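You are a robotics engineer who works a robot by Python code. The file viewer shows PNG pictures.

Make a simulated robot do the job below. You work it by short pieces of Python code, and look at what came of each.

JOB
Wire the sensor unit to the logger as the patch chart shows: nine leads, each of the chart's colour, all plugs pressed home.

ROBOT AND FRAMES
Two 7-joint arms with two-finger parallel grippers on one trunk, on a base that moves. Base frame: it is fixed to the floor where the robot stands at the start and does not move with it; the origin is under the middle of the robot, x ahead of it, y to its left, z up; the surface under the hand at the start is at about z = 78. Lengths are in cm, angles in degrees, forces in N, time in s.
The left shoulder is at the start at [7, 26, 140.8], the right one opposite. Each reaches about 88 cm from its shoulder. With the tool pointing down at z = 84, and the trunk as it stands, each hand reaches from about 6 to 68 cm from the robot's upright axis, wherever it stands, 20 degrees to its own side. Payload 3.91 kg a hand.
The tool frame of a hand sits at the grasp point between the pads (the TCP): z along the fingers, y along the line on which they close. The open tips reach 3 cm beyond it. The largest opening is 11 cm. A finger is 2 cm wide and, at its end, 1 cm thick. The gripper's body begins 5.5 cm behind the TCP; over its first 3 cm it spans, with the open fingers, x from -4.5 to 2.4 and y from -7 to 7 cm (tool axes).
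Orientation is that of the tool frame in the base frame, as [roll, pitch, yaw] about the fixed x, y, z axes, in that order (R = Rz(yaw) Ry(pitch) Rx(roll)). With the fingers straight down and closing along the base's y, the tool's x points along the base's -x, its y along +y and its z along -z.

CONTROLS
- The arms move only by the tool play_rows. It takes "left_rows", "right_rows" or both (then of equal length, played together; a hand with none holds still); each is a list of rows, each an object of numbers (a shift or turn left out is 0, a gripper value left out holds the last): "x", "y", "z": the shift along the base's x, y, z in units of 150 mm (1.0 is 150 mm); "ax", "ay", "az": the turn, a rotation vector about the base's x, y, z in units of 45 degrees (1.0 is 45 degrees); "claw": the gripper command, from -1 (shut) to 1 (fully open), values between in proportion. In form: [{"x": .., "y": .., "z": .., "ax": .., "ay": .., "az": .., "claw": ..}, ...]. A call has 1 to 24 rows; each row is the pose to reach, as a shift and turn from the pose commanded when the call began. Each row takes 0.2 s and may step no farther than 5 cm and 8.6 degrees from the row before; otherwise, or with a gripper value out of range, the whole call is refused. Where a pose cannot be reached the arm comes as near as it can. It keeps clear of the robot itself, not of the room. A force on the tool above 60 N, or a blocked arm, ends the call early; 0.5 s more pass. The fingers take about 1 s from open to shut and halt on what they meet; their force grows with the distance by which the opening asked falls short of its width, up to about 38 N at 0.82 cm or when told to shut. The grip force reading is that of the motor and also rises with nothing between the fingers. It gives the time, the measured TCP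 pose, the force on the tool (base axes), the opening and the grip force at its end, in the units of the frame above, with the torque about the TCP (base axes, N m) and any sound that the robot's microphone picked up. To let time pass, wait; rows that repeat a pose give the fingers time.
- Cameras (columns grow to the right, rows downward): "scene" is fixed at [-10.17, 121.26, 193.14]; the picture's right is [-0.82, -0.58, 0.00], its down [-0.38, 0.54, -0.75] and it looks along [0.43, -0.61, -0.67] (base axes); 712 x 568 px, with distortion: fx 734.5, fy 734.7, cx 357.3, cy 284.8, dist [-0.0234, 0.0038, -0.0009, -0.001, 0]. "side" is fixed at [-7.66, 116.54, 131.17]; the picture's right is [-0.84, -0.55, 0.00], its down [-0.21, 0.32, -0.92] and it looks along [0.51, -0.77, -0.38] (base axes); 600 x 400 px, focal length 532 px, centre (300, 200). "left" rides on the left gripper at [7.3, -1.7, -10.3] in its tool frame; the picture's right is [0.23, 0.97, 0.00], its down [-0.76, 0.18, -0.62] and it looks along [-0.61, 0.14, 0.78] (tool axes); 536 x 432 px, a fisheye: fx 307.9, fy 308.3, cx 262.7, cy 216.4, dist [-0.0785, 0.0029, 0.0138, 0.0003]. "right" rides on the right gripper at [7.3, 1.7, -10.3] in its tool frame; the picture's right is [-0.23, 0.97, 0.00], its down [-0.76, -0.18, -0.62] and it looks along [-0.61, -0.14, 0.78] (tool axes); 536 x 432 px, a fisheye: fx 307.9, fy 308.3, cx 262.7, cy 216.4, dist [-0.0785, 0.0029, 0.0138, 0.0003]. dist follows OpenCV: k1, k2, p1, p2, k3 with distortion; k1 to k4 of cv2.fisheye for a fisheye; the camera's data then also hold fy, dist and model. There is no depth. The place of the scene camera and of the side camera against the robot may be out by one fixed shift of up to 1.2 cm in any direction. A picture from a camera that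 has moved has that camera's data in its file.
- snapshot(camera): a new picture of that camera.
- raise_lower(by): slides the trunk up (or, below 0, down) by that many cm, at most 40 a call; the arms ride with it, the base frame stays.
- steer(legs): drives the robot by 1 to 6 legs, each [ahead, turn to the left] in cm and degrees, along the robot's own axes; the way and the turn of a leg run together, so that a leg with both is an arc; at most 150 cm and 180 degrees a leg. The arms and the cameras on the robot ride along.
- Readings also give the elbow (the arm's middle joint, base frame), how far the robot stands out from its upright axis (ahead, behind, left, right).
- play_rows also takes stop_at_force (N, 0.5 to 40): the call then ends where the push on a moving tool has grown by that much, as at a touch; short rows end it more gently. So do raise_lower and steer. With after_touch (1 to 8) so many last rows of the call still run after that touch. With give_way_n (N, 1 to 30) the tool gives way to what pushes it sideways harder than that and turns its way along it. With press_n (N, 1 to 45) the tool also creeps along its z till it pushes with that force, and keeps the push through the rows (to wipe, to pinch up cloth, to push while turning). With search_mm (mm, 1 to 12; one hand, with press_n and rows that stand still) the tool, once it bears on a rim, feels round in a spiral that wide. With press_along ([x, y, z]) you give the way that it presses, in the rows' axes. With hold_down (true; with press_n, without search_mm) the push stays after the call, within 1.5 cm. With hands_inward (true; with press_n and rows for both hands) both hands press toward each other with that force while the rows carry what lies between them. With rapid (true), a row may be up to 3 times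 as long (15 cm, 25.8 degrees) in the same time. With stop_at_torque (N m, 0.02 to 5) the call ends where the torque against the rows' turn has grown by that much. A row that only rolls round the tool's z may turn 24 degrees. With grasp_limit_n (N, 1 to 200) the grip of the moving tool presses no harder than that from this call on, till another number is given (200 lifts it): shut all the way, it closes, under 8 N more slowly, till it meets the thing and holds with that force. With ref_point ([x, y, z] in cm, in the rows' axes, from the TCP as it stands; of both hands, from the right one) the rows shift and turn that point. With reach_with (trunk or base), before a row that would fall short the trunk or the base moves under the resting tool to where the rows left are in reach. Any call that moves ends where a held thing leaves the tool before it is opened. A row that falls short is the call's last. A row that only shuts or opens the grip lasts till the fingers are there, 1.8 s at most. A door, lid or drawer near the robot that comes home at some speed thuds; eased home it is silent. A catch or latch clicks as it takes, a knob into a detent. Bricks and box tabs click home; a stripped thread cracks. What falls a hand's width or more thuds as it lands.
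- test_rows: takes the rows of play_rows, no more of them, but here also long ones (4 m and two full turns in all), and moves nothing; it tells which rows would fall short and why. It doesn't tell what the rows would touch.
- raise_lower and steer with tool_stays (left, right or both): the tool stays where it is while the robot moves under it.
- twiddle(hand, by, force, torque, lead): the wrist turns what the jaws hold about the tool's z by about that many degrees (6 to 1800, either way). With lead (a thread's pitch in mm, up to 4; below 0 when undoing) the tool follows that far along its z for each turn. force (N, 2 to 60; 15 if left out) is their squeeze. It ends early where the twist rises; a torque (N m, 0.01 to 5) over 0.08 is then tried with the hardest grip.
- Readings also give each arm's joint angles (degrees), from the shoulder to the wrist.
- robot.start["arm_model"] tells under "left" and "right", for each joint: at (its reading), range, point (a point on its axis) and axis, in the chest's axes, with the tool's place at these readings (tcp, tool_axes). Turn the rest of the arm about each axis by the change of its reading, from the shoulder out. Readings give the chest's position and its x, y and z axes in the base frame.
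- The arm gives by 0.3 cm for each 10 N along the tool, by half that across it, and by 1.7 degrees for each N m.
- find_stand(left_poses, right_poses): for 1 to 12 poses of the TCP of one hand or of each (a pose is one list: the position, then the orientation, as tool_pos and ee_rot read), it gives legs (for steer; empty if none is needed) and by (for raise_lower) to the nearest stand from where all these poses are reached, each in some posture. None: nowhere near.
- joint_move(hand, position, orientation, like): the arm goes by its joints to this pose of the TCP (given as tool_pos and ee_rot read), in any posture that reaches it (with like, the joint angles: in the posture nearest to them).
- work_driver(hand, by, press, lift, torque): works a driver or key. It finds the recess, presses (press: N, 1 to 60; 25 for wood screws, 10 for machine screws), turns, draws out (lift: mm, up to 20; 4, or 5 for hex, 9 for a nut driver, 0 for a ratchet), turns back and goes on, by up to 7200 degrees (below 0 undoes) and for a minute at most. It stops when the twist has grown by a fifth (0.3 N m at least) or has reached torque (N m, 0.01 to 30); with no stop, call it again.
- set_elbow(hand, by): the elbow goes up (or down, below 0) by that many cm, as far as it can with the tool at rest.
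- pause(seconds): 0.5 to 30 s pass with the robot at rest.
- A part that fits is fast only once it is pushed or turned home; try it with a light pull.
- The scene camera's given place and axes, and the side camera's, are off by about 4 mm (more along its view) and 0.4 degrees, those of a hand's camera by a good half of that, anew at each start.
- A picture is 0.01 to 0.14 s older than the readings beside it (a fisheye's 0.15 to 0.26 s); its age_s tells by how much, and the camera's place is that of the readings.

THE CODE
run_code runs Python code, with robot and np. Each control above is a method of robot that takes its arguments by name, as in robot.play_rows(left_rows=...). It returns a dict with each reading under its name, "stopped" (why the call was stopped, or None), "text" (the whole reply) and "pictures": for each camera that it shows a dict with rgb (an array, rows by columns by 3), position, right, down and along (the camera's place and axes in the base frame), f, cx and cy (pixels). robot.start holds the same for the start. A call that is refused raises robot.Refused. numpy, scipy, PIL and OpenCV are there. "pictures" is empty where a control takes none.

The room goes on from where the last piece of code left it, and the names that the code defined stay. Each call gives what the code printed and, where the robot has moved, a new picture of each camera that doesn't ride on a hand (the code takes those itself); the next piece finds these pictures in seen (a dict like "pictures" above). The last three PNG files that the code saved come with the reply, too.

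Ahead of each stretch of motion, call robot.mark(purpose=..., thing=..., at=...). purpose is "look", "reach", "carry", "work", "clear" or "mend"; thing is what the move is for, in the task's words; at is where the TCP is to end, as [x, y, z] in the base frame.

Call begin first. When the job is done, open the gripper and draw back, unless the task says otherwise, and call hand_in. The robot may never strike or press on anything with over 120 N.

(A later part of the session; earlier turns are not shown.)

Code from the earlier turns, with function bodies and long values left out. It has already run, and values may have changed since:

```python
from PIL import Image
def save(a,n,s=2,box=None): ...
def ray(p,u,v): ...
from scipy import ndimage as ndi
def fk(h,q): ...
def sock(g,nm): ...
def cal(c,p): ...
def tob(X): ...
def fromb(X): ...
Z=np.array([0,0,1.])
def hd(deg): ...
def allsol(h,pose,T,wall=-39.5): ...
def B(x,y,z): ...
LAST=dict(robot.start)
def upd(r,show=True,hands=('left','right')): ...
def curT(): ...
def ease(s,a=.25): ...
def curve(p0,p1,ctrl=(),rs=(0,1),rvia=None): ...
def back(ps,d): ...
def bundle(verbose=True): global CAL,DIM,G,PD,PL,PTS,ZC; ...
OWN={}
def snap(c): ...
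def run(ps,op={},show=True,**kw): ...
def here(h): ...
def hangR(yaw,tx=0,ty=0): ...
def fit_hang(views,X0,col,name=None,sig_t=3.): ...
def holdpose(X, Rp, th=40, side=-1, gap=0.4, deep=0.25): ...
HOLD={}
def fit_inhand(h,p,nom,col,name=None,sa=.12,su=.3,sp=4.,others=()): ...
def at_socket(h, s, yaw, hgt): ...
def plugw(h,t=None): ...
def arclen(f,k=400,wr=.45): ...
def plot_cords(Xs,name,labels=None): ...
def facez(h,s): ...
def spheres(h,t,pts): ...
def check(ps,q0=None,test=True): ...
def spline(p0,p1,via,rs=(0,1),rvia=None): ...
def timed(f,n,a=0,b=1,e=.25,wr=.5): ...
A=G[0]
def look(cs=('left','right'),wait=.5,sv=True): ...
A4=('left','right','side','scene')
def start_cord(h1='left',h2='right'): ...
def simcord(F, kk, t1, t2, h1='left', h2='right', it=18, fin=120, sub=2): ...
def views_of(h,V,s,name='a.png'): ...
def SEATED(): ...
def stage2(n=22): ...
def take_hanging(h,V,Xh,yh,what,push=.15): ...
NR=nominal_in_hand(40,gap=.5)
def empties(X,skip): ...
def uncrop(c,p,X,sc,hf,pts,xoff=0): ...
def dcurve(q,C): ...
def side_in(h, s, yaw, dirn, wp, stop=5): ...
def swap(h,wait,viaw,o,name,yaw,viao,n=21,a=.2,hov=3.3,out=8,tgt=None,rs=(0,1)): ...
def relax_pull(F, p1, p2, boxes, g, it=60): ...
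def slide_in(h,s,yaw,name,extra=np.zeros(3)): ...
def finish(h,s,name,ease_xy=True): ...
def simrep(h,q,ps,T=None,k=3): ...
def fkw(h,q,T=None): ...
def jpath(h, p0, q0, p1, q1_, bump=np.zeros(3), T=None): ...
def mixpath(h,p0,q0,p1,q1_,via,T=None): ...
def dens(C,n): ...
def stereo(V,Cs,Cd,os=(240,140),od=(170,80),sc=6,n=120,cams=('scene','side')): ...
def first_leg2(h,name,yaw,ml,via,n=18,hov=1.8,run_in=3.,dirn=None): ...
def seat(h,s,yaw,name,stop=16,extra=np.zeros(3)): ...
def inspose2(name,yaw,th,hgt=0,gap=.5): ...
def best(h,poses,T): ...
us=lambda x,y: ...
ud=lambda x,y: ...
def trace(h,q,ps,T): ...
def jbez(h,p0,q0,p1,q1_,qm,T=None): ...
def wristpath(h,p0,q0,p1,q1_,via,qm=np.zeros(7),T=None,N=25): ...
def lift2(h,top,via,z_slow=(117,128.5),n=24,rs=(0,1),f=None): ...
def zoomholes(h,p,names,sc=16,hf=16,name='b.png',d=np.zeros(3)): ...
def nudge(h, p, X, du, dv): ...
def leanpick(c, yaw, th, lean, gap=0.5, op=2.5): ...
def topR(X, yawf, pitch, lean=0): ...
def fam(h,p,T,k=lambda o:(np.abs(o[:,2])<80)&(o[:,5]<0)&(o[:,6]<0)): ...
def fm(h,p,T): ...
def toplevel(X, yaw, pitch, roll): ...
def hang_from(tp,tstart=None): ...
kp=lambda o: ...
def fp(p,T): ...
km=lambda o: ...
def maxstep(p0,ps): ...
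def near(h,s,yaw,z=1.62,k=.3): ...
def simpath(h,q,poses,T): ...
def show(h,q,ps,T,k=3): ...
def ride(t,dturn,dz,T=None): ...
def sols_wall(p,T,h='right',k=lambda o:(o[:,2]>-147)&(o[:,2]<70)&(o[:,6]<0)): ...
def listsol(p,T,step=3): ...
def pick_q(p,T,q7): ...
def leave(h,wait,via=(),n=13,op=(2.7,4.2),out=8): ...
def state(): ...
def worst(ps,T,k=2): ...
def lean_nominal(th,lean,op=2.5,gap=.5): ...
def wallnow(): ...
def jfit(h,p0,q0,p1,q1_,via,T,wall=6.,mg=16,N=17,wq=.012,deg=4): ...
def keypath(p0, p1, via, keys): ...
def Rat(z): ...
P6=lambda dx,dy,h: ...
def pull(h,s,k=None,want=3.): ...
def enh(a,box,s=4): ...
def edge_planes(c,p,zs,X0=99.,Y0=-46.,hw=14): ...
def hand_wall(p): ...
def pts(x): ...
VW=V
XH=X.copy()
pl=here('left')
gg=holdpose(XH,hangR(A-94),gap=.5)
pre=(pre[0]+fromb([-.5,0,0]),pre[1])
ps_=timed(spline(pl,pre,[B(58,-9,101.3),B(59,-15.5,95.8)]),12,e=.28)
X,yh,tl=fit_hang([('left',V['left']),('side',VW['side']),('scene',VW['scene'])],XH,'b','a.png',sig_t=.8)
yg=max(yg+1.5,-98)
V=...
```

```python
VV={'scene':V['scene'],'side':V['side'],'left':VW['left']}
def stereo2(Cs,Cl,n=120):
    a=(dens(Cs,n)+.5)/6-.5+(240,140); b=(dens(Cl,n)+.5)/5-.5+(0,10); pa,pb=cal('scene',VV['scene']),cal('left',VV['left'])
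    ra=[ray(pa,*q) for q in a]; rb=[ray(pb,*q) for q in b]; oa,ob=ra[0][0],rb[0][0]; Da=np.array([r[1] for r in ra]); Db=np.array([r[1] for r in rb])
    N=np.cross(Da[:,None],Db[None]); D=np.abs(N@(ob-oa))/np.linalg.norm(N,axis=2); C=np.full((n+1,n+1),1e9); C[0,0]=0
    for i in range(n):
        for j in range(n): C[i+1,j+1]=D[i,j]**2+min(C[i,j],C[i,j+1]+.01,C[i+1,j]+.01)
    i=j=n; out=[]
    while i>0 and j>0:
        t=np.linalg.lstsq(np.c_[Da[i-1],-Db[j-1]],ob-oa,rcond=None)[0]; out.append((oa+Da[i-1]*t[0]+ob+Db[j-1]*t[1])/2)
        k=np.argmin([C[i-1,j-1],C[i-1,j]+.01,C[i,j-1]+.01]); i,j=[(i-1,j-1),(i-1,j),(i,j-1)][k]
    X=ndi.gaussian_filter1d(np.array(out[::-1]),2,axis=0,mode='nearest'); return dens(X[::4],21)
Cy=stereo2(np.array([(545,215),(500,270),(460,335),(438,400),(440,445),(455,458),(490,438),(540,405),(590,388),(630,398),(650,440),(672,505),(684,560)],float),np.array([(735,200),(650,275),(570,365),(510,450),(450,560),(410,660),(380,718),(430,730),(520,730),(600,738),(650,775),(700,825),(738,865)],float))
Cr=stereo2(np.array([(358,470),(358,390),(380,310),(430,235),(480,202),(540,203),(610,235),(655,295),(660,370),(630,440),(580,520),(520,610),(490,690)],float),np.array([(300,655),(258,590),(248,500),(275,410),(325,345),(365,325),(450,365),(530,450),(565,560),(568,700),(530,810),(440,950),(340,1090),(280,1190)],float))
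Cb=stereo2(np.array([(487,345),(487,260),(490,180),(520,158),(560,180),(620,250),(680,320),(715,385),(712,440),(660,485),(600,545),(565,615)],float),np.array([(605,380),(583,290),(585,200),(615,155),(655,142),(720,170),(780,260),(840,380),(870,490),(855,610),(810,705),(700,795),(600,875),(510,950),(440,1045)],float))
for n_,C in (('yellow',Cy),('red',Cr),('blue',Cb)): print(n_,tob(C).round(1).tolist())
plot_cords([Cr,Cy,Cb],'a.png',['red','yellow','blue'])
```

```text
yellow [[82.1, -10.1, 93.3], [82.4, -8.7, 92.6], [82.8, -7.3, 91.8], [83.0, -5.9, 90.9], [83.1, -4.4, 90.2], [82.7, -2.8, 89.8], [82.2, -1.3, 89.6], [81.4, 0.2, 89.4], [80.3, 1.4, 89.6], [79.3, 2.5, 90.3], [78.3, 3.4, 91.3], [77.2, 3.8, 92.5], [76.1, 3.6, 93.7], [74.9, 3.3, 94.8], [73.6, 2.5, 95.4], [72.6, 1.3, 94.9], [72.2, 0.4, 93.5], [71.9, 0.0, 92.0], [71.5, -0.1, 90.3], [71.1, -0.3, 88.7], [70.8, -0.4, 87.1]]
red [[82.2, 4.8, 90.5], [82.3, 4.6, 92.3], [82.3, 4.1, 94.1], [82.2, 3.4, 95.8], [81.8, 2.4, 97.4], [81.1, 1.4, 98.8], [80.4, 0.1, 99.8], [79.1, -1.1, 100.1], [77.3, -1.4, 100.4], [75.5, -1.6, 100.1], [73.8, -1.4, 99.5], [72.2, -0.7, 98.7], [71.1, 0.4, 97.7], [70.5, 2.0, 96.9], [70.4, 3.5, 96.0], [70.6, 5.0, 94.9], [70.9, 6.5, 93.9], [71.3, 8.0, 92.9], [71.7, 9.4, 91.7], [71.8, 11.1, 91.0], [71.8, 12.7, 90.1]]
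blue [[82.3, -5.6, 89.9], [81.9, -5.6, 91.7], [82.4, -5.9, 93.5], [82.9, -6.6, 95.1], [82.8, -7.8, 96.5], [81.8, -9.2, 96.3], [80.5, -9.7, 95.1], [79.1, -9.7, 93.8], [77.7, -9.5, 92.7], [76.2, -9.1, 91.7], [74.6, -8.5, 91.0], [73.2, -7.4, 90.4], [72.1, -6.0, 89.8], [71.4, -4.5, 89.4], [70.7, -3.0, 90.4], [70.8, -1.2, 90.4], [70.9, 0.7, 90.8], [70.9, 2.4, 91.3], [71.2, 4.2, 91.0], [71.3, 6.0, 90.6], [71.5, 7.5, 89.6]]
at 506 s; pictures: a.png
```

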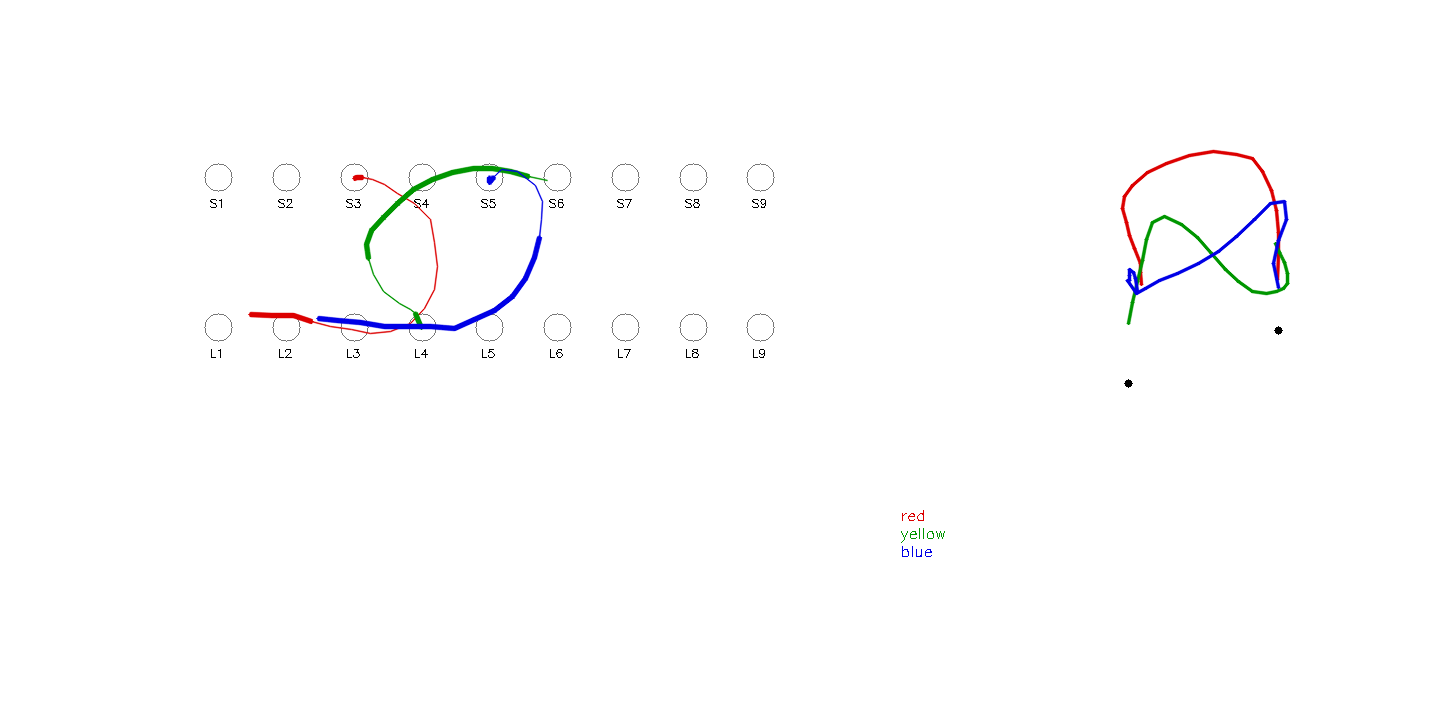

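```python
T=curT(); DZ=131.3-T[0][2]; T1=(T[0]+Z*DZ,T[1]); s4=sock(G,'S4')
pl=here('left'); pr=here('right'); pr1=(pr[0]+Z*DZ,pr[1])
o=simpath('left',np.array(LAST['left_joint angles'],float),[pl],(T[0]+Z*DZ/2,T[1])); o=simpath('left',o[-1][0],[pl],T1); ql1=o[-1][0]; qr1=np.array(LAST['right_joint angles'],float)
def plan4(pl,pr,Y4,n=24):
    t4=at_socket('left',s4,Y4,1.72); P=lambda dx,dy,h:at_socket('left',s4+fromb([dx,dy,0]),Y4,h)[0]
    fl=spline(pl,t4,[B(60.3,-22.5,96.5),B(62.5,-17.5,104),B(68.5,-10.5,106.3),P(-5.8,-5.3,12),P(-4.8,-4.5,5.2),P(-3.3,-2.7,2.2),P(-1.4,-1.,1.75)],rs=(.03,.62))
    gl=arclen(fl,200,.6); psl=[gl(.7*ease(k/n,.17)+.3*(1-(1-ease(k/n,.17))**1.8)) for k in range(1,n+1)]
    tr=toplevel((64.5,-22.5,108),-6,-6,-35)
    psr=timed(curve(pr,tr,[B(58,-29,127),B(62,-28,121)]),n,0,.95,e=.28)
    return psl,psr,t4,tr
for Y4 in (0,10):
    psl,psr,t4,tr=plan4(pl,pr1,Y4); print(Y4,maxstep(pl,psl),maxstep(pr1,psr))
    ol=simpath('left',ql1,psl,T1); orr=simpath('right',qr1,psr,T1)
    SL_=[spheres('left',t,x[2]) for t,x in zip(psl,ol)]; SR_=[spheres('right',t,x[2]) for t,x in zip(psr,orr)]
    gap=[(np.linalg.norm(a[:,None,:3]-b[None,:,:3],axis=2)-a[:,None,3]-b[None,:,3]).min() for a,b in zip(SL_,SR_)]
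    print(' gap',np.round(gap[::2],1),'wall %.1f'%((np.array(SR_)[...,1]-np.array(SR_)[...,3]).min()+46)); q=show('left',ql1,psl+[at_socket('left',s4,Y4,-.9)],T1,4)
    print([round(float(np.linalg.norm(plugw('left',a)[0]-plugw('right',b)[0]))) for a,b in zip(psl,psr)])
F0_,kk=start_cord('right','left'); Fb,Xb=simcord(F0_,kk,[pr,pr1]+psr,[pl,pl]+psl,'right','left',it=10,sub=1); print(tob(Xb)[::2].round(0).tolist())
```

```text
0 (np.float64(3.7149665182970995), np.float64(7.728385606601753)) (np.float64(1.812590310330401), np.float64(4.193406118845313))
 gap [13.2 11.1  8.5  8.5  8.3  7.3  6.5  5.6  5.5  5.2  8.  10.8] wall 6.4
  0 [ 61. -24.  89.] [  71    5 -111   51  -13   16 -105] e0.0 m28 elb [ 54.  15. 118.] j5 [ 62.  -4. 107.] wall 18.8
  4 [ 60. -22.  98.] [  78   15 -104   81  -20  -17  -87] e0.0 m38 elb [ 58.  20. 123.] j5 [ 58.  -2. 115.] wall 21.0
  8 [ 62. -18. 104.] [ 82  16 -95  94 -46 -47 -51] e0.0 m38 elb [ 58.  20. 126.] j5 [ 55.  -3. 122.] wall 25.5
  12 [ 66. -13. 106.] [  98    5 -115   91  -68  -41    4] e0.0 m15 elb [ 56.  14. 136.] j5 [ 52.  -8. 126.] wall 28.2
  16 [ 73.  -7. 104.] [ 100    1 -131   79  -67  -30   20] e0.0 m15 elb [ 55.  12. 136.] j5 [ 56.  -8. 123.] wall 31.9
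  20 [78. -2. 92.] [  85    6 -132   66  -52  -38    4] e0.0 m15 elb [ 56.  15. 126.] j5 [ 62.  -3. 112.] wall 35.9
  24 [80. -0. 89.] [  81    9 -132   59  -44  -37   -4] e0.0 m15 elb [ 57.  17. 124.] j5 [ 64.  -0. 109.] wall 37.9
[37, 36, 33, 31, 29, 27, 26, 24, 23, 22, 21, 20, 20, 20, 20, 21, 23, 24, 25, 27, 30, 31, 32, 32]
10 (np.float64(3.939758857152324), np.float64(8.352589316977088)) (np.float64(1.812590310330401), np.float64(4.193406118845313))
 gap [13.2 11.   8.4  8.3  7.9  6.7  5.6  3.2  2.3  1.8  4.   7.1] wall 6.4
  0 [ 61. -24.  89.] [  71    5 -111   51  -13   16 -105] e0.0 m28 elb [ 54.  15. 118.] j5 [ 62.  -4. 107.] wall 18.8
  4 [ 60. -22.  98.] [  78   15 -104   81  -21  -19  -86] e0.0 m38 elb [ 58.  20. 123.] j5 [ 58.  -2. 115.] wall 20.9
  8 [ 62. -18. 104.] [ 80  14 -93  93 -51 -51 -46] e0.0 m33 elb [ 58.  19. 125.] j5 [ 54.  -4. 122.] wall 25.4
  12 [ 66. -13. 106.] [ 103   -3 -124   88  -69  -34   17] e0.0 m15 elb [ 53.  10. 138.] j5 [ 50. -10. 126.] wall 27.1
  16 [ 73.  -7. 104.] [ 100   -6 -133   71  -73  -21   28] e0.0 m10 elb [ 52.   8. 136.] j5 [ 55. -12. 123.] wall 29.4
  20 [78. -3. 92.] [  83    0 -132   55  -60  -32   13] e0.0 m15 elb [ 54.  11. 125.] j5 [ 61.  -7. 111.] wall 34.4
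  24 [80. -1. 89.] [  79    2 -132   48  -53  -32    5] e0.0 m15 elb [ 54.  13. 122.] j5 [ 64.  -4. 109.] wall 36.6
[37, 35, 33, 31, 29, 27, 26, 24, 23, 22, 21, 20, 20, 20, 20, 20, 22, 24, 25, 27, 30, 31, 32, 32]
[[67.0, -25.0, 110.0], [69.0, -26.0, 112.0], [72.0, -25.0, 112.0], [74.0, -24.0, 111.0], [76.0, -22.0, 109.0], [77.0, -19.0, 107.0], [77.0, -17.0, 106.0], [78.0, -14.0, 104.0], [79.0, -12.0, 102.0], [80.0, -9.0, 101.0], [80.0, -6.0, 100.0], [81.0, -4.0, 98.0], [82.0, -2.0, 96.0], [82.0, -0.0, 93.0]]
at 506 s; pictures: none, as the robot has not moved
```

```python
Y4=3; t4=at_socket('left',s4,Y4,1.72)
robot.mark(purpose='carry',thing='blue lead plug to the MX socket',at=t4[0].tolist())
upd(robot.raise_lower(by=-5.8,tool_stays='left')); OWN.clear(); state()
pl=here('left'); pr=here('right'); psl,psr,t4,tr=plan4(pl,pr,Y4)
psr=timed(curve(pr,tr,[B(58,-27.5,127),B(62,-27,121)]),24,0,.95,e=.28)
ps={'left':psl,'right':psr}
if check(ps):
    r=run(ps)
    V=look(A4)
    s=s4; print(facez('left',s)); views_of('left',V,s)
```

```text
t 507.9 stopped None chest [  4.25  10.77 131.73]
  left posB [ 61.18 -24.18  89.01] rot [-179.9, -50.0, -89.9] F [0.1, -0.5, -0.8] open 1.3 gf 38.4 q [  71.    5. -113.   50.  -12.   17. -104.] elbB [ 54.  15. 118.]
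  right posB [ 57.53 -19.37 123.3 ] rot [-80.0, 0.2, -88.0] F [0.2, 0.2, -0.4] open 1.27 gf 38.0 q [ 27.  -1. -35. 116.  17. -40. -89.] elbB [ 17. -22.  99.]
chest [  4.2  10.8 131.7] heading -27.4 | right q [ 27.  -1. -35. 116.  17. -40. -89.] elbow [ 17. -22.  99.] j5 [ 34. -17. 114.] wall arm 17.8 hand 17.9
sim left 24 q [  84.    7. -132.   60.  -50.  -36.    1.] err 0.0 marg 13 elb [ 57.  16. 126.] wall 19 chart 9 low 94
sim right 24 q [  35.   10.  -50.   92.   17.  -35. -120.] err 0.0 marg 22 elb [ 17. -30. 102.] wall 7 chart 24 low 93
arm gap 3.7 at row 15
test: every row is in reach steps True
t 513.2 stopped None chest [  4.13  10.75 131.43]
  left posB [80.29 -0.61 91.69] rot [-179.7, -49.3, 11.1] F [0.3, -0.3, 0.0] open 1.3 gf 38.1 q [  82.   10. -124.   61.  -51.  -40.   -5.] elbB [ 57.  17. 124.]
  right posB [ 64.5  -22.52 107.86] rot [-100.3, -54.2, -79.1] F [0.3, 0.9, -1.0] open 1.27 gf 38.3 q [  36.   10.  -50.   92.   17.  -36. -119.] elbB [ 17. -30. 102.]
  extra {"left joints allow a turn about the tool's z of": [180.0, -360.0], "right joints allow a turn about the tool's z of": [90.0, -130.0]}
[-0.07  0.07  1.73]
at 514 s; pictures: scene, side, l.png, r.png, a.png
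```

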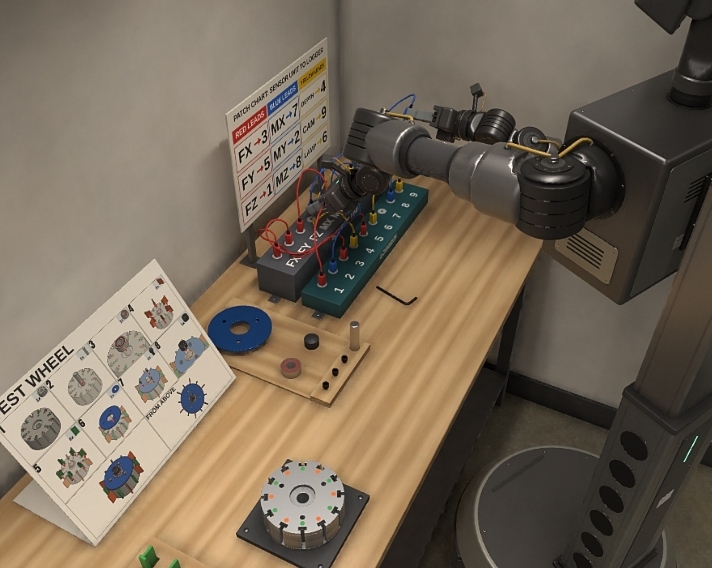

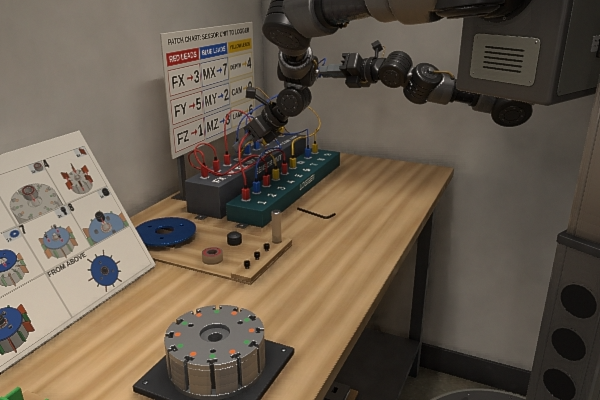

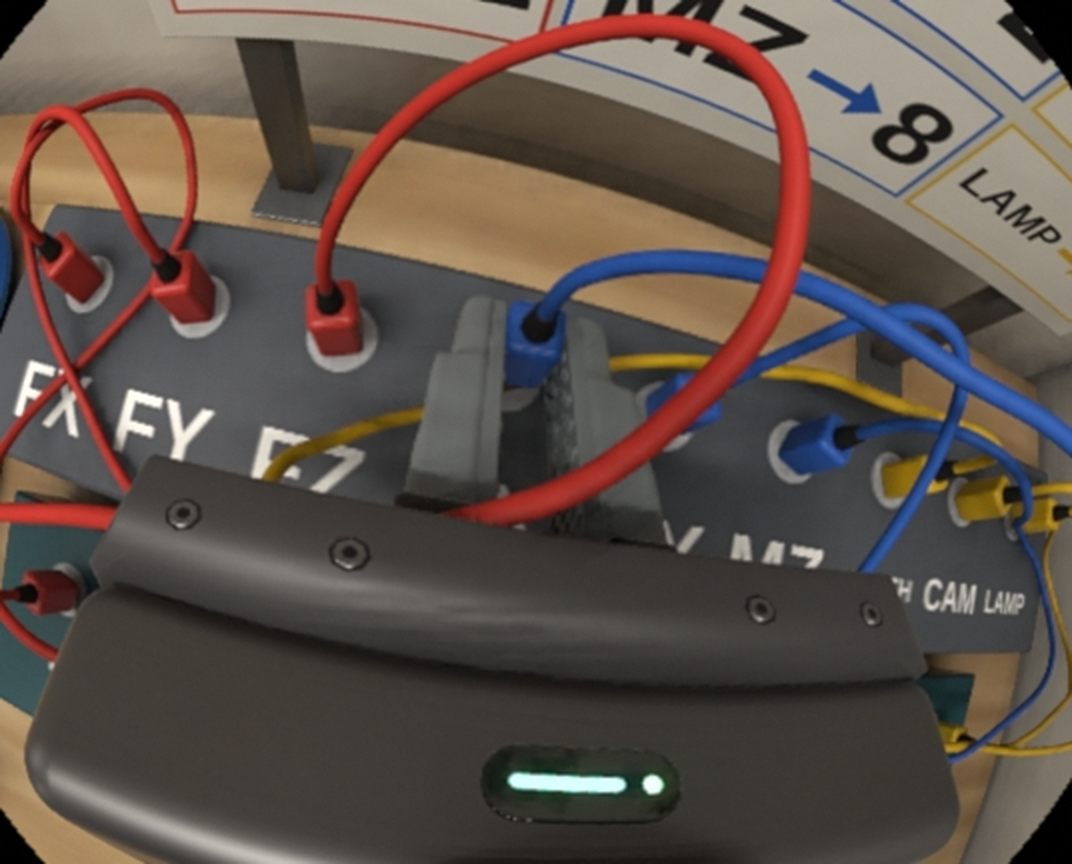

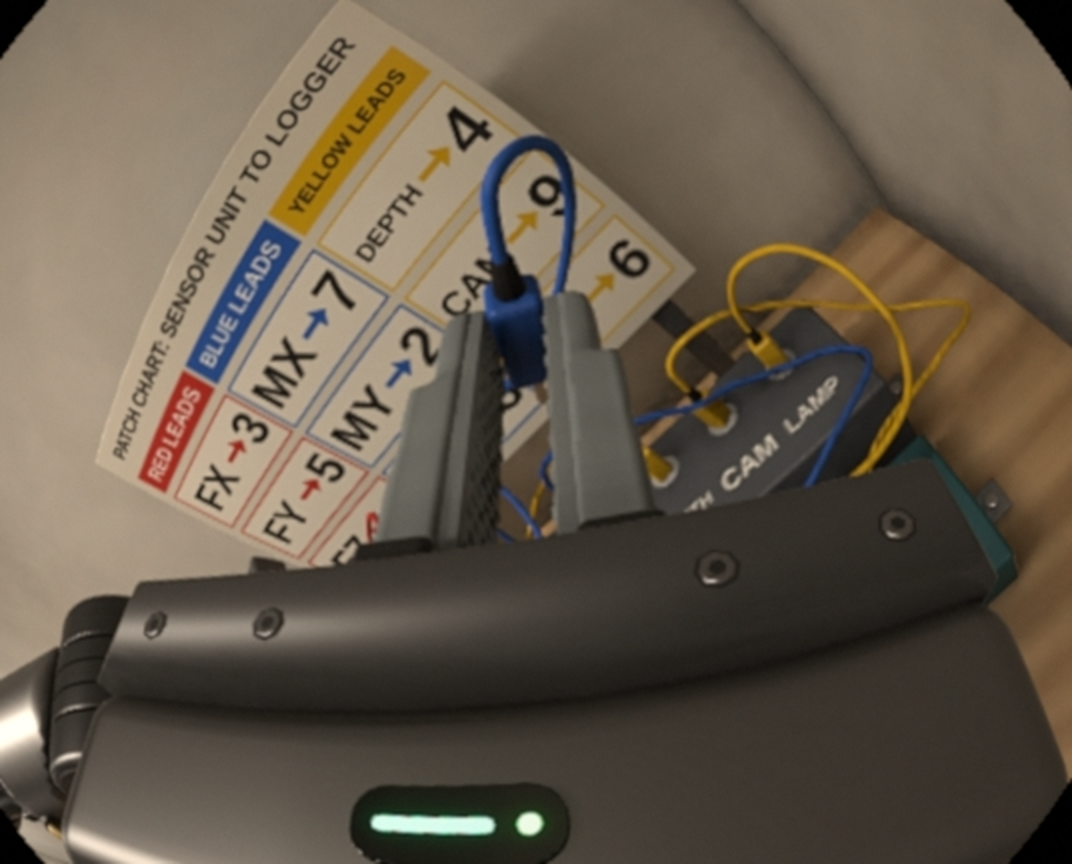

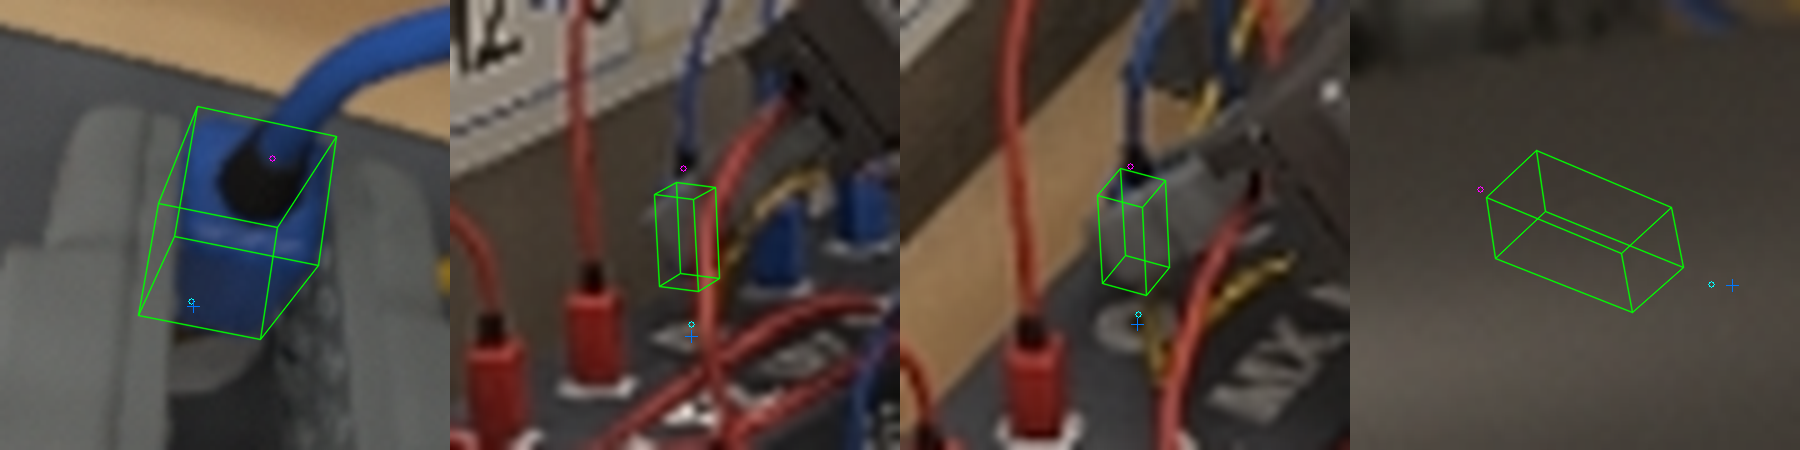

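```python
def gam(a,g=.6): return (255*(a.astype(float)/255)**g).astype(np.uint8)
def avg(c,n=6): return np.mean([snap(c)['rgb'].astype(float) for _ in range(n)],0)
al,asd,asc=avg('left'),avg('side'),avg('scene')
save(gam(al),'a.png',6,(110,130,350,270)); save(gam(asc),'b.png',18,(292,192,342,237)); save(gam(asd),'c.png',18,(218,130,273,175))
```

```text
at 514 s; pictures: a.png, b.png, c.png
```

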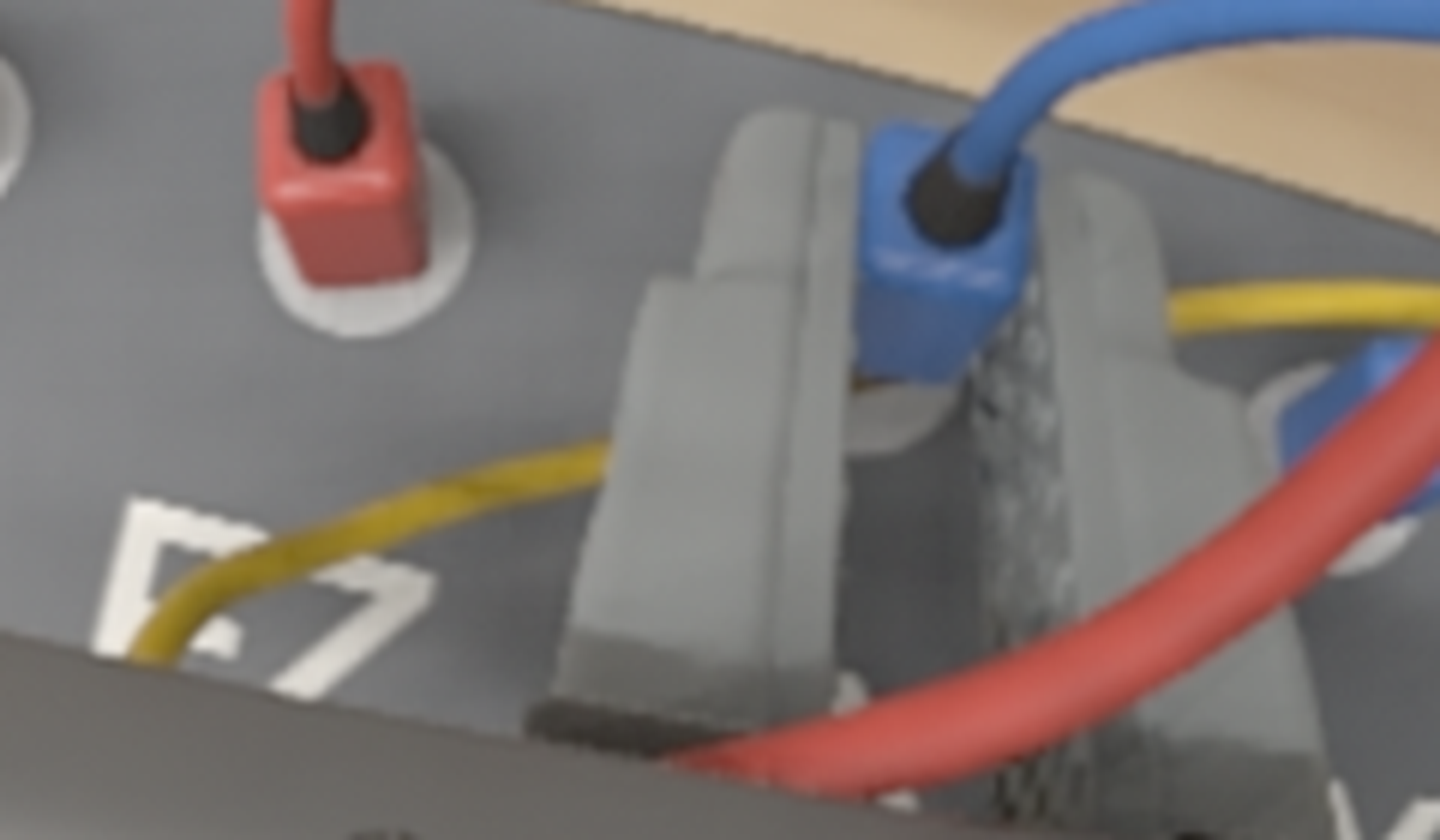

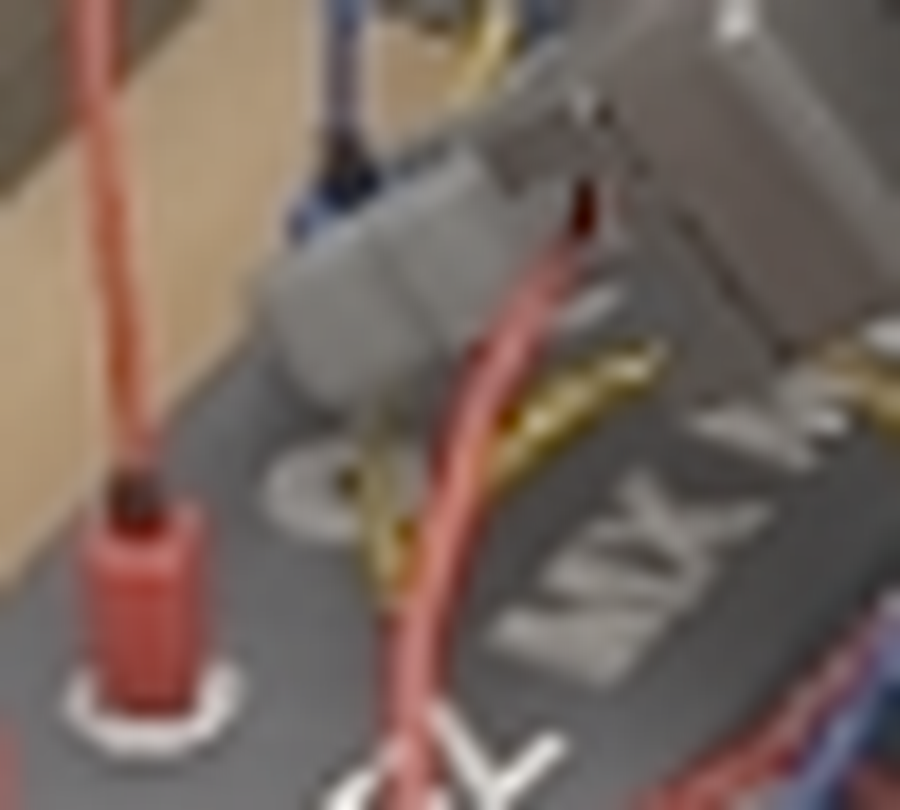

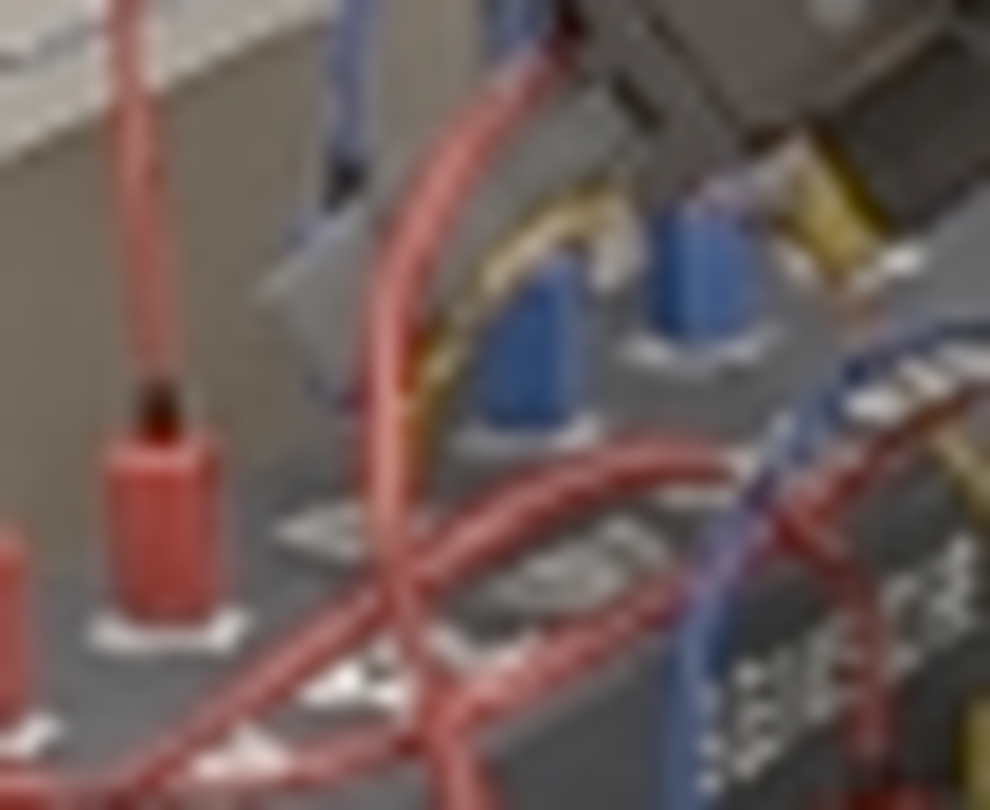

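```python
T=curT(); pl=here('left'); pr=here('right')
for dz in (0,-3):
    Tz=(T[0]+Z*dz,T[1])
    for yw in (20,25,30):
        out=[]
        for dd,hh in((1.4,1.72),(0,-.9)):
            o=allsol('left',at_socket('left',s4+hd(A+yw)*dd,yw,hh),Tz); out.append('m%d q4 %d'%(o[:,7].max(),o[:,3].max()) if len(o) else 'x')
        print(dz,yw,out)
YN=27; over=s4+hd(A+32)*1.4
def pth(u):
    a=min(1,u/.45); a=a*a*(3-2*a); b=np.clip((u-.15)/.85,0,1); b=b*b*(3-2*b)
    return at_socket('left',s4+(over-s4)*a,Y4+(YN-Y4)*b,1.75)
psl=[pth(k/8) for k in range(1,9)]
tr2=toplevel((63,-25,103.5),-3,-8,-25); psr=timed(curve(pr,tr2),8,e=.3)
print(check({'left':psl,'right':psr})); q=show('left',LAST['left_joint angles'],psl+[at_socket('left',s4,YN,h_) for h_ in(1.7,.8,0,-.9)],T,2)
print(np.linalg.norm(plugw('left',psl[-1])[0]-plugw('right',tr2)[0]))
```

```text
0 20 ['m34 q4 52', 'm32 q4 49']
0 25 ['m31 q4 46', 'm29 q4 43']
0 30 ['m28 q4 40', 'm25 q4 35']
-3 20 ['m35 q4 57', 'm34 q4 55']
-3 25 ['m32 q4 52', 'm31 q4 50']
-3 30 ['m30 q4 47', 'm28 q4 44']
sim left 8 q [  72.   -8. -105.   10.  -56.  -40.  -17.] err 0.0 marg 8 elb [ 50.   7. 119.] wall 33 chart 7 low 97
sim right 8 q [  35.   16.  -53.   90.   12.  -30. -121.] err 0.0 marg 33 elb [ 15. -33. 102.] wall 6 chart 24 low 96
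arm gap 9.7 at row 6
test: every row is in reach steps True
True
  1 [81. -0. 92.] [  81   10 -124   59  -51  -40   -6] e0.0 m23 elb [ 57.  17. 124.] j5 [ 65.  -1. 112.] wall 37.8
  3 [81. -0. 92.] [  79    6 -120   48  -57  -38   -3] e0.0 m26 elb [ 56.  15. 123.] j5 [ 66.  -3. 112.] wall 37.1
  5 [82. -1. 92.] [  75   -2 -117   28  -61  -35   -4] e0.0 m20 elb [ 52.  10. 121.] j5 [ 66.  -6. 111.] wall 34.8
  7 [82. -1. 92.] [  72   -8 -105   10  -56  -40  -17] e0.0 m8 elb [ 50.   7. 119.] j5 [ 67.  -7. 111.] wall 33.5
  9 [80. -1. 91.] [  71   -8 -103   12  -56  -43  -17] e0.0 m10 elb [ 49.   7. 119.] j5 [ 66.  -7. 111.] wall 32.7
  11 [80. -1. 89.] [ 68  -8 -96  10 -49 -48 -26] e0.0 m8 elb [ 49.   8. 117.] j5 [ 66.  -6. 109.] wall 32.7
33.4583267746555
at 514 s; pictures: scene, side
```

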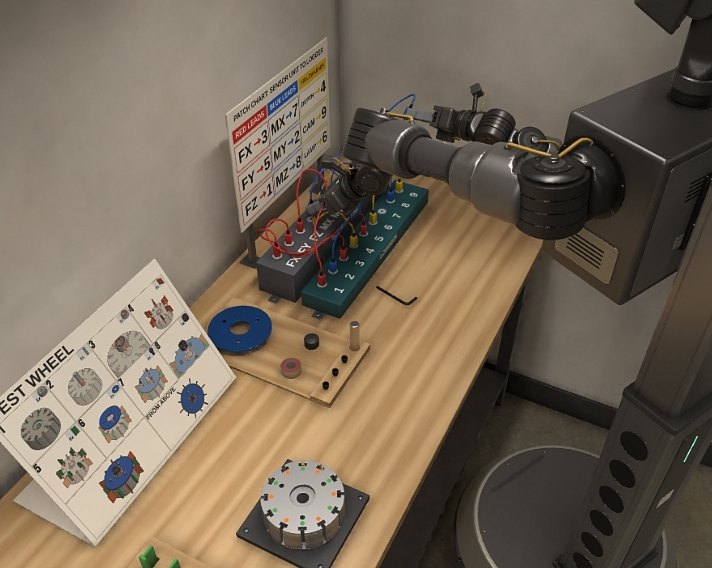

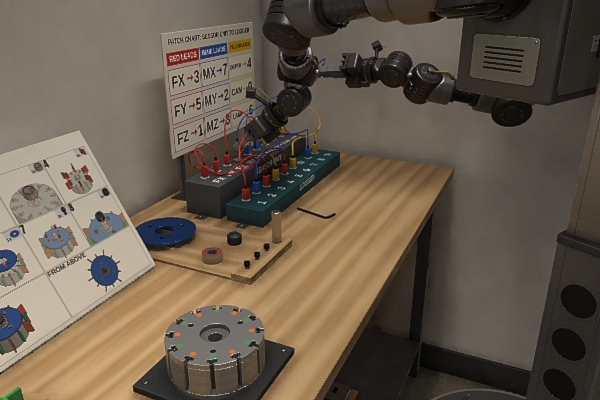

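```python
for dz in (-4,-6):
    Tz=(T[0]+Z*dz,T[1]); o=simpath('left',np.array(LAST['left_joint angles'],float),[pl],(T[0]+Z*dz/2,T[1])); o=simpath('left',o[-1][0],[pl],Tz); qq=o[-1][0]
    for YN in (22,27):
        psl=[pth(k/8) for k in range(1,9)]; print(dz,YN); q=show('left',qq,psl+[at_socket('left',s4,YN,h_) for h_ in(1.7,.8,0,-.9)],Tz,4)
        pts=tob(fk('left',q)[2]@Tz[1].T+Tz[0]); a=spheres('left',at_socket('left',s4,YN,0),pts); b=spheres('right',(pr[0]+Z*dz,pr[1]),tob(fk('right',np.array(LAST['right_joint angles'],float))[2]@Tz[1].T+Tz[0]))
        print('  gap',(np.linalg.norm(a[:,None,:3]-b[None,:,:3],axis=2)-a[:,None,3]-b[None,:,3]).min().round(1))
# how far the hand's body would press the free yellow cord
def pressed(t,C):
    L=(C-t[0])@t[1]; out=0
    for x,y,z in L:
        if -10.2<z<-5.3 and abs(y)<5.9 and x<2.6: out=max(out,(x+2.4)/.766 if abs(y)>2.7 else (x+4.7)/.766)
        if -17<z<=-10.2 and abs(y)<3.6 and x<3: out=max(out,(x+np.sqrt(3.6**2-y*y))/.766)
    return round(float(out),1)
for yw in (3,15,20,24,27,30): print(yw,[pressed(at_socket('left',s4+hd(A+32)*d_,yw,h_),dens(Cy,80)) for d_,h_ in((1.4,1.75),(0,1.7),(0,0))])
```

```text
-4 22
  3 [81. -0. 92.] [  84    9 -119   57  -61  -39   -1] e0.0 m23 elb [ 57.  16. 122.] j5 [ 66.  -3. 112.] wall 37.3
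  7 [82. -1. 92.] [  81    0 -116   37  -67  -35    2] e0.0 m16 elb [ 54.  11. 120.] j5 [ 66.  -7. 111.] wall 34.4
  11 [80. -1. 89.] [  78   -3 -121   34  -65  -32    4] e0.0 m18 elb [ 53.  10. 118.] j5 [ 65.  -8. 109.] wall 33.4
  gap 4.9
-4 27
  3 [81. -0. 92.] [  84    8 -119   54  -62  -38    0] e0.0 m21 elb [ 57.  16. 122.] j5 [ 66.  -3. 112.] wall 37.1
  7 [82. -1. 92.] [  78   -5 -115   23  -68  -33   -2] e0.0 m16 elb [ 52.   8. 119.] j5 [ 67.  -8. 111.] wall 33.1
  11 [80. -1. 89.] [  74   -5 -104   21  -63  -43   -9] e0.0 m17 elb [ 51.   8. 116.] j5 [ 66.  -8. 109.] wall 32.7
  gap 6.0
-6 22
  3 [81. -0. 92.] [  86   10 -119   59  -63  -38    1] e0.0 m20 elb [ 57.  17. 121.] j5 [ 66.  -3. 112.] wall 37.3
  7 [82. -1. 92.] [  85   -1 -124   41  -69  -28    9] e0.0 m15 elb [ 54.  11. 120.] j5 [ 66.  -8. 111.] wall 33.7
  11 [80. -1. 89.] [  83   -4 -132   39  -67  -23   13] e0.0 m15 elb [ 53.   9. 119.] j5 [ 64.  -9. 108.] wall 32.6
  gap 4.0
-6 27
  3 [81. -0. 92.] [  86    9 -118   57  -65  -38    2] e0.0 m19 elb [ 57.  16. 121.] j5 [ 66.  -4. 112.] wall 37.1
  7 [82. -1. 92.] [  82   -5 -124   29  -70  -25    6] e0.0 m13 elb [ 52.   8. 119.] j5 [ 66.  -9. 111.] wall 32.2
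  11 [80. -1. 89.] [  79   -8 -125   24  -69  -25    6] e0.0 m15 elb [ 51.   7. 116.] j5 [ 65. -10. 108.] wall 31.5
  gap 3.7
3 [3.1, 3.5, 5.2]
15 [1.7, 2.7, 4.5]
20 [2.0, 2.7, 4.3]
24 [1.1, 1.8, 3.5]
27 [0.4, 1.1, 2.8]
30 [0.0, 0.0, 1.5]
at 514 s; pictures: none, as the robot has not moved
```

```python
YN=30
robot.mark(purpose='mend',thing='yellow DEPTH cord lying across the MX socket',at=at_socket('left',over,YN,1.75)[0].tolist())
upd(robot.raise_lower(by=-6.3,tool_stays='left')); OWN.clear(); state(); print(facez('left',s4))
psl=[pth(k/9) for k in range(1,10)]
ok=check({'left':psl}); q=show('left',LAST['left_joint angles'],psl+[at_socket('left',s4,YN,h_) for h_ in(1.7,.8,0,-.9)],curT(),2)
if ok:
    r=run({'left':psl}); V=look(A4); print(facez('left',s4))
    al,asd,asc=avg('left',3),avg('side'),avg('scene')
    save(gam(al),'a.png',6,(110,130,350,270)); save(gam(asc),'b.png',14,(285,180,355,240)); save(gam(asd),'c.png',14,(212,120,287,178))
```

```text
t 515.4 stopped None chest [  4.15  10.79 125.21]
  left posB [80.19 -0.73 91.71] rot [-179.7, -49.3, 11.2] F [0.0, -0.2, -0.5] open 1.3 gf 37.5 q [  88.   13. -119.   68.  -60.  -41.   -2.] elbB [ 58.  19. 122.]
  right posB [ 64.53 -22.65 101.63] rot [-100.3, -54.2, -79.2] F [1.0, -0.3, 0.0] open 1.31 gf 37.9 q [  36.   10.  -50.   92.   16.  -36. -119.] elbB [ 17. -30.  96.]
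chest [  4.1  10.8 125.2] heading -27.4 | right q [  36.   10.  -50.   92.   16.  -36. -119.] elbow [ 17. -30.  96.] j5 [ 39. -22. 100.] wall arm 9.8 hand 16.2
[-0.07 -0.13  1.83]
sim left 9 q [  78.   -5. -101.   20.  -69.  -44.   -9.] err 0.0 marg 13 elb [ 52.   8. 117.] wall 32 chart 7 low 97
arm gap 5.9 at row 7
test: every row is in reach steps True
  0 [80. -0. 92.] [  88   13 -119   68  -59  -41   -3] e0.0 m24 elb [ 58.  19. 122.] j5 [ 65.  -1. 112.] wall 37.6
  2 [81. -0. 92.] [  87   12 -118   64  -61  -40   -2] e0.0 m23 elb [ 58.  18. 122.] j5 [ 66.  -2. 112.] wall 37.7
  4 [82. -0. 92.] [  85    6 -116   52  -68  -38    2] e0.0 m16 elb [ 56.  15. 120.] j5 [ 66.  -5. 112.] wall 36.4
  6 [82. -1. 92.] [  83   -3 -122   33  -71  -27    7] e0.0 m13 elb [ 53.   9. 119.] j5 [ 66.  -8. 111.] wall 32.7
  8 [82. -1. 92.] [  78   -5 -101   20  -69  -44   -9] e0.0 m15 elb [ 52.   8. 117.] j5 [ 68.  -8. 112.] wall 32.7
  10 [81. -2. 91.] [ 75  -1 -84  26 -67 -61 -15] e0.0 m17 elb [ 53.  10. 116.] j5 [ 68.  -6. 110.] wall 32.0
  12 [81. -2. 89.] [ 73  -2 -85  24 -63 -60 -18] e0.0 m20 elb [ 52.  10. 115.] j5 [ 68.  -6. 109.] wall 32.0
t 518.2 stopped None chest [  4.17  10.77 125.2 ]
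  left posB [81.8  -0.73 91.53] rot [180.0, -49.4, 38.1] F [-0.5, 0.4, 0.2] open 1.3 gf 38.0 q [  80.   -7. -113.   20.  -71.  -33.   -2.] elbB [ 51.   7. 118.]
  extra {"left joints allow a turn about the tool's z of": [190.0, -340.0]}
[1.31 0.82 1.71]
at 519 s; pictures: scene, side, a.png, b.png, c.png
```

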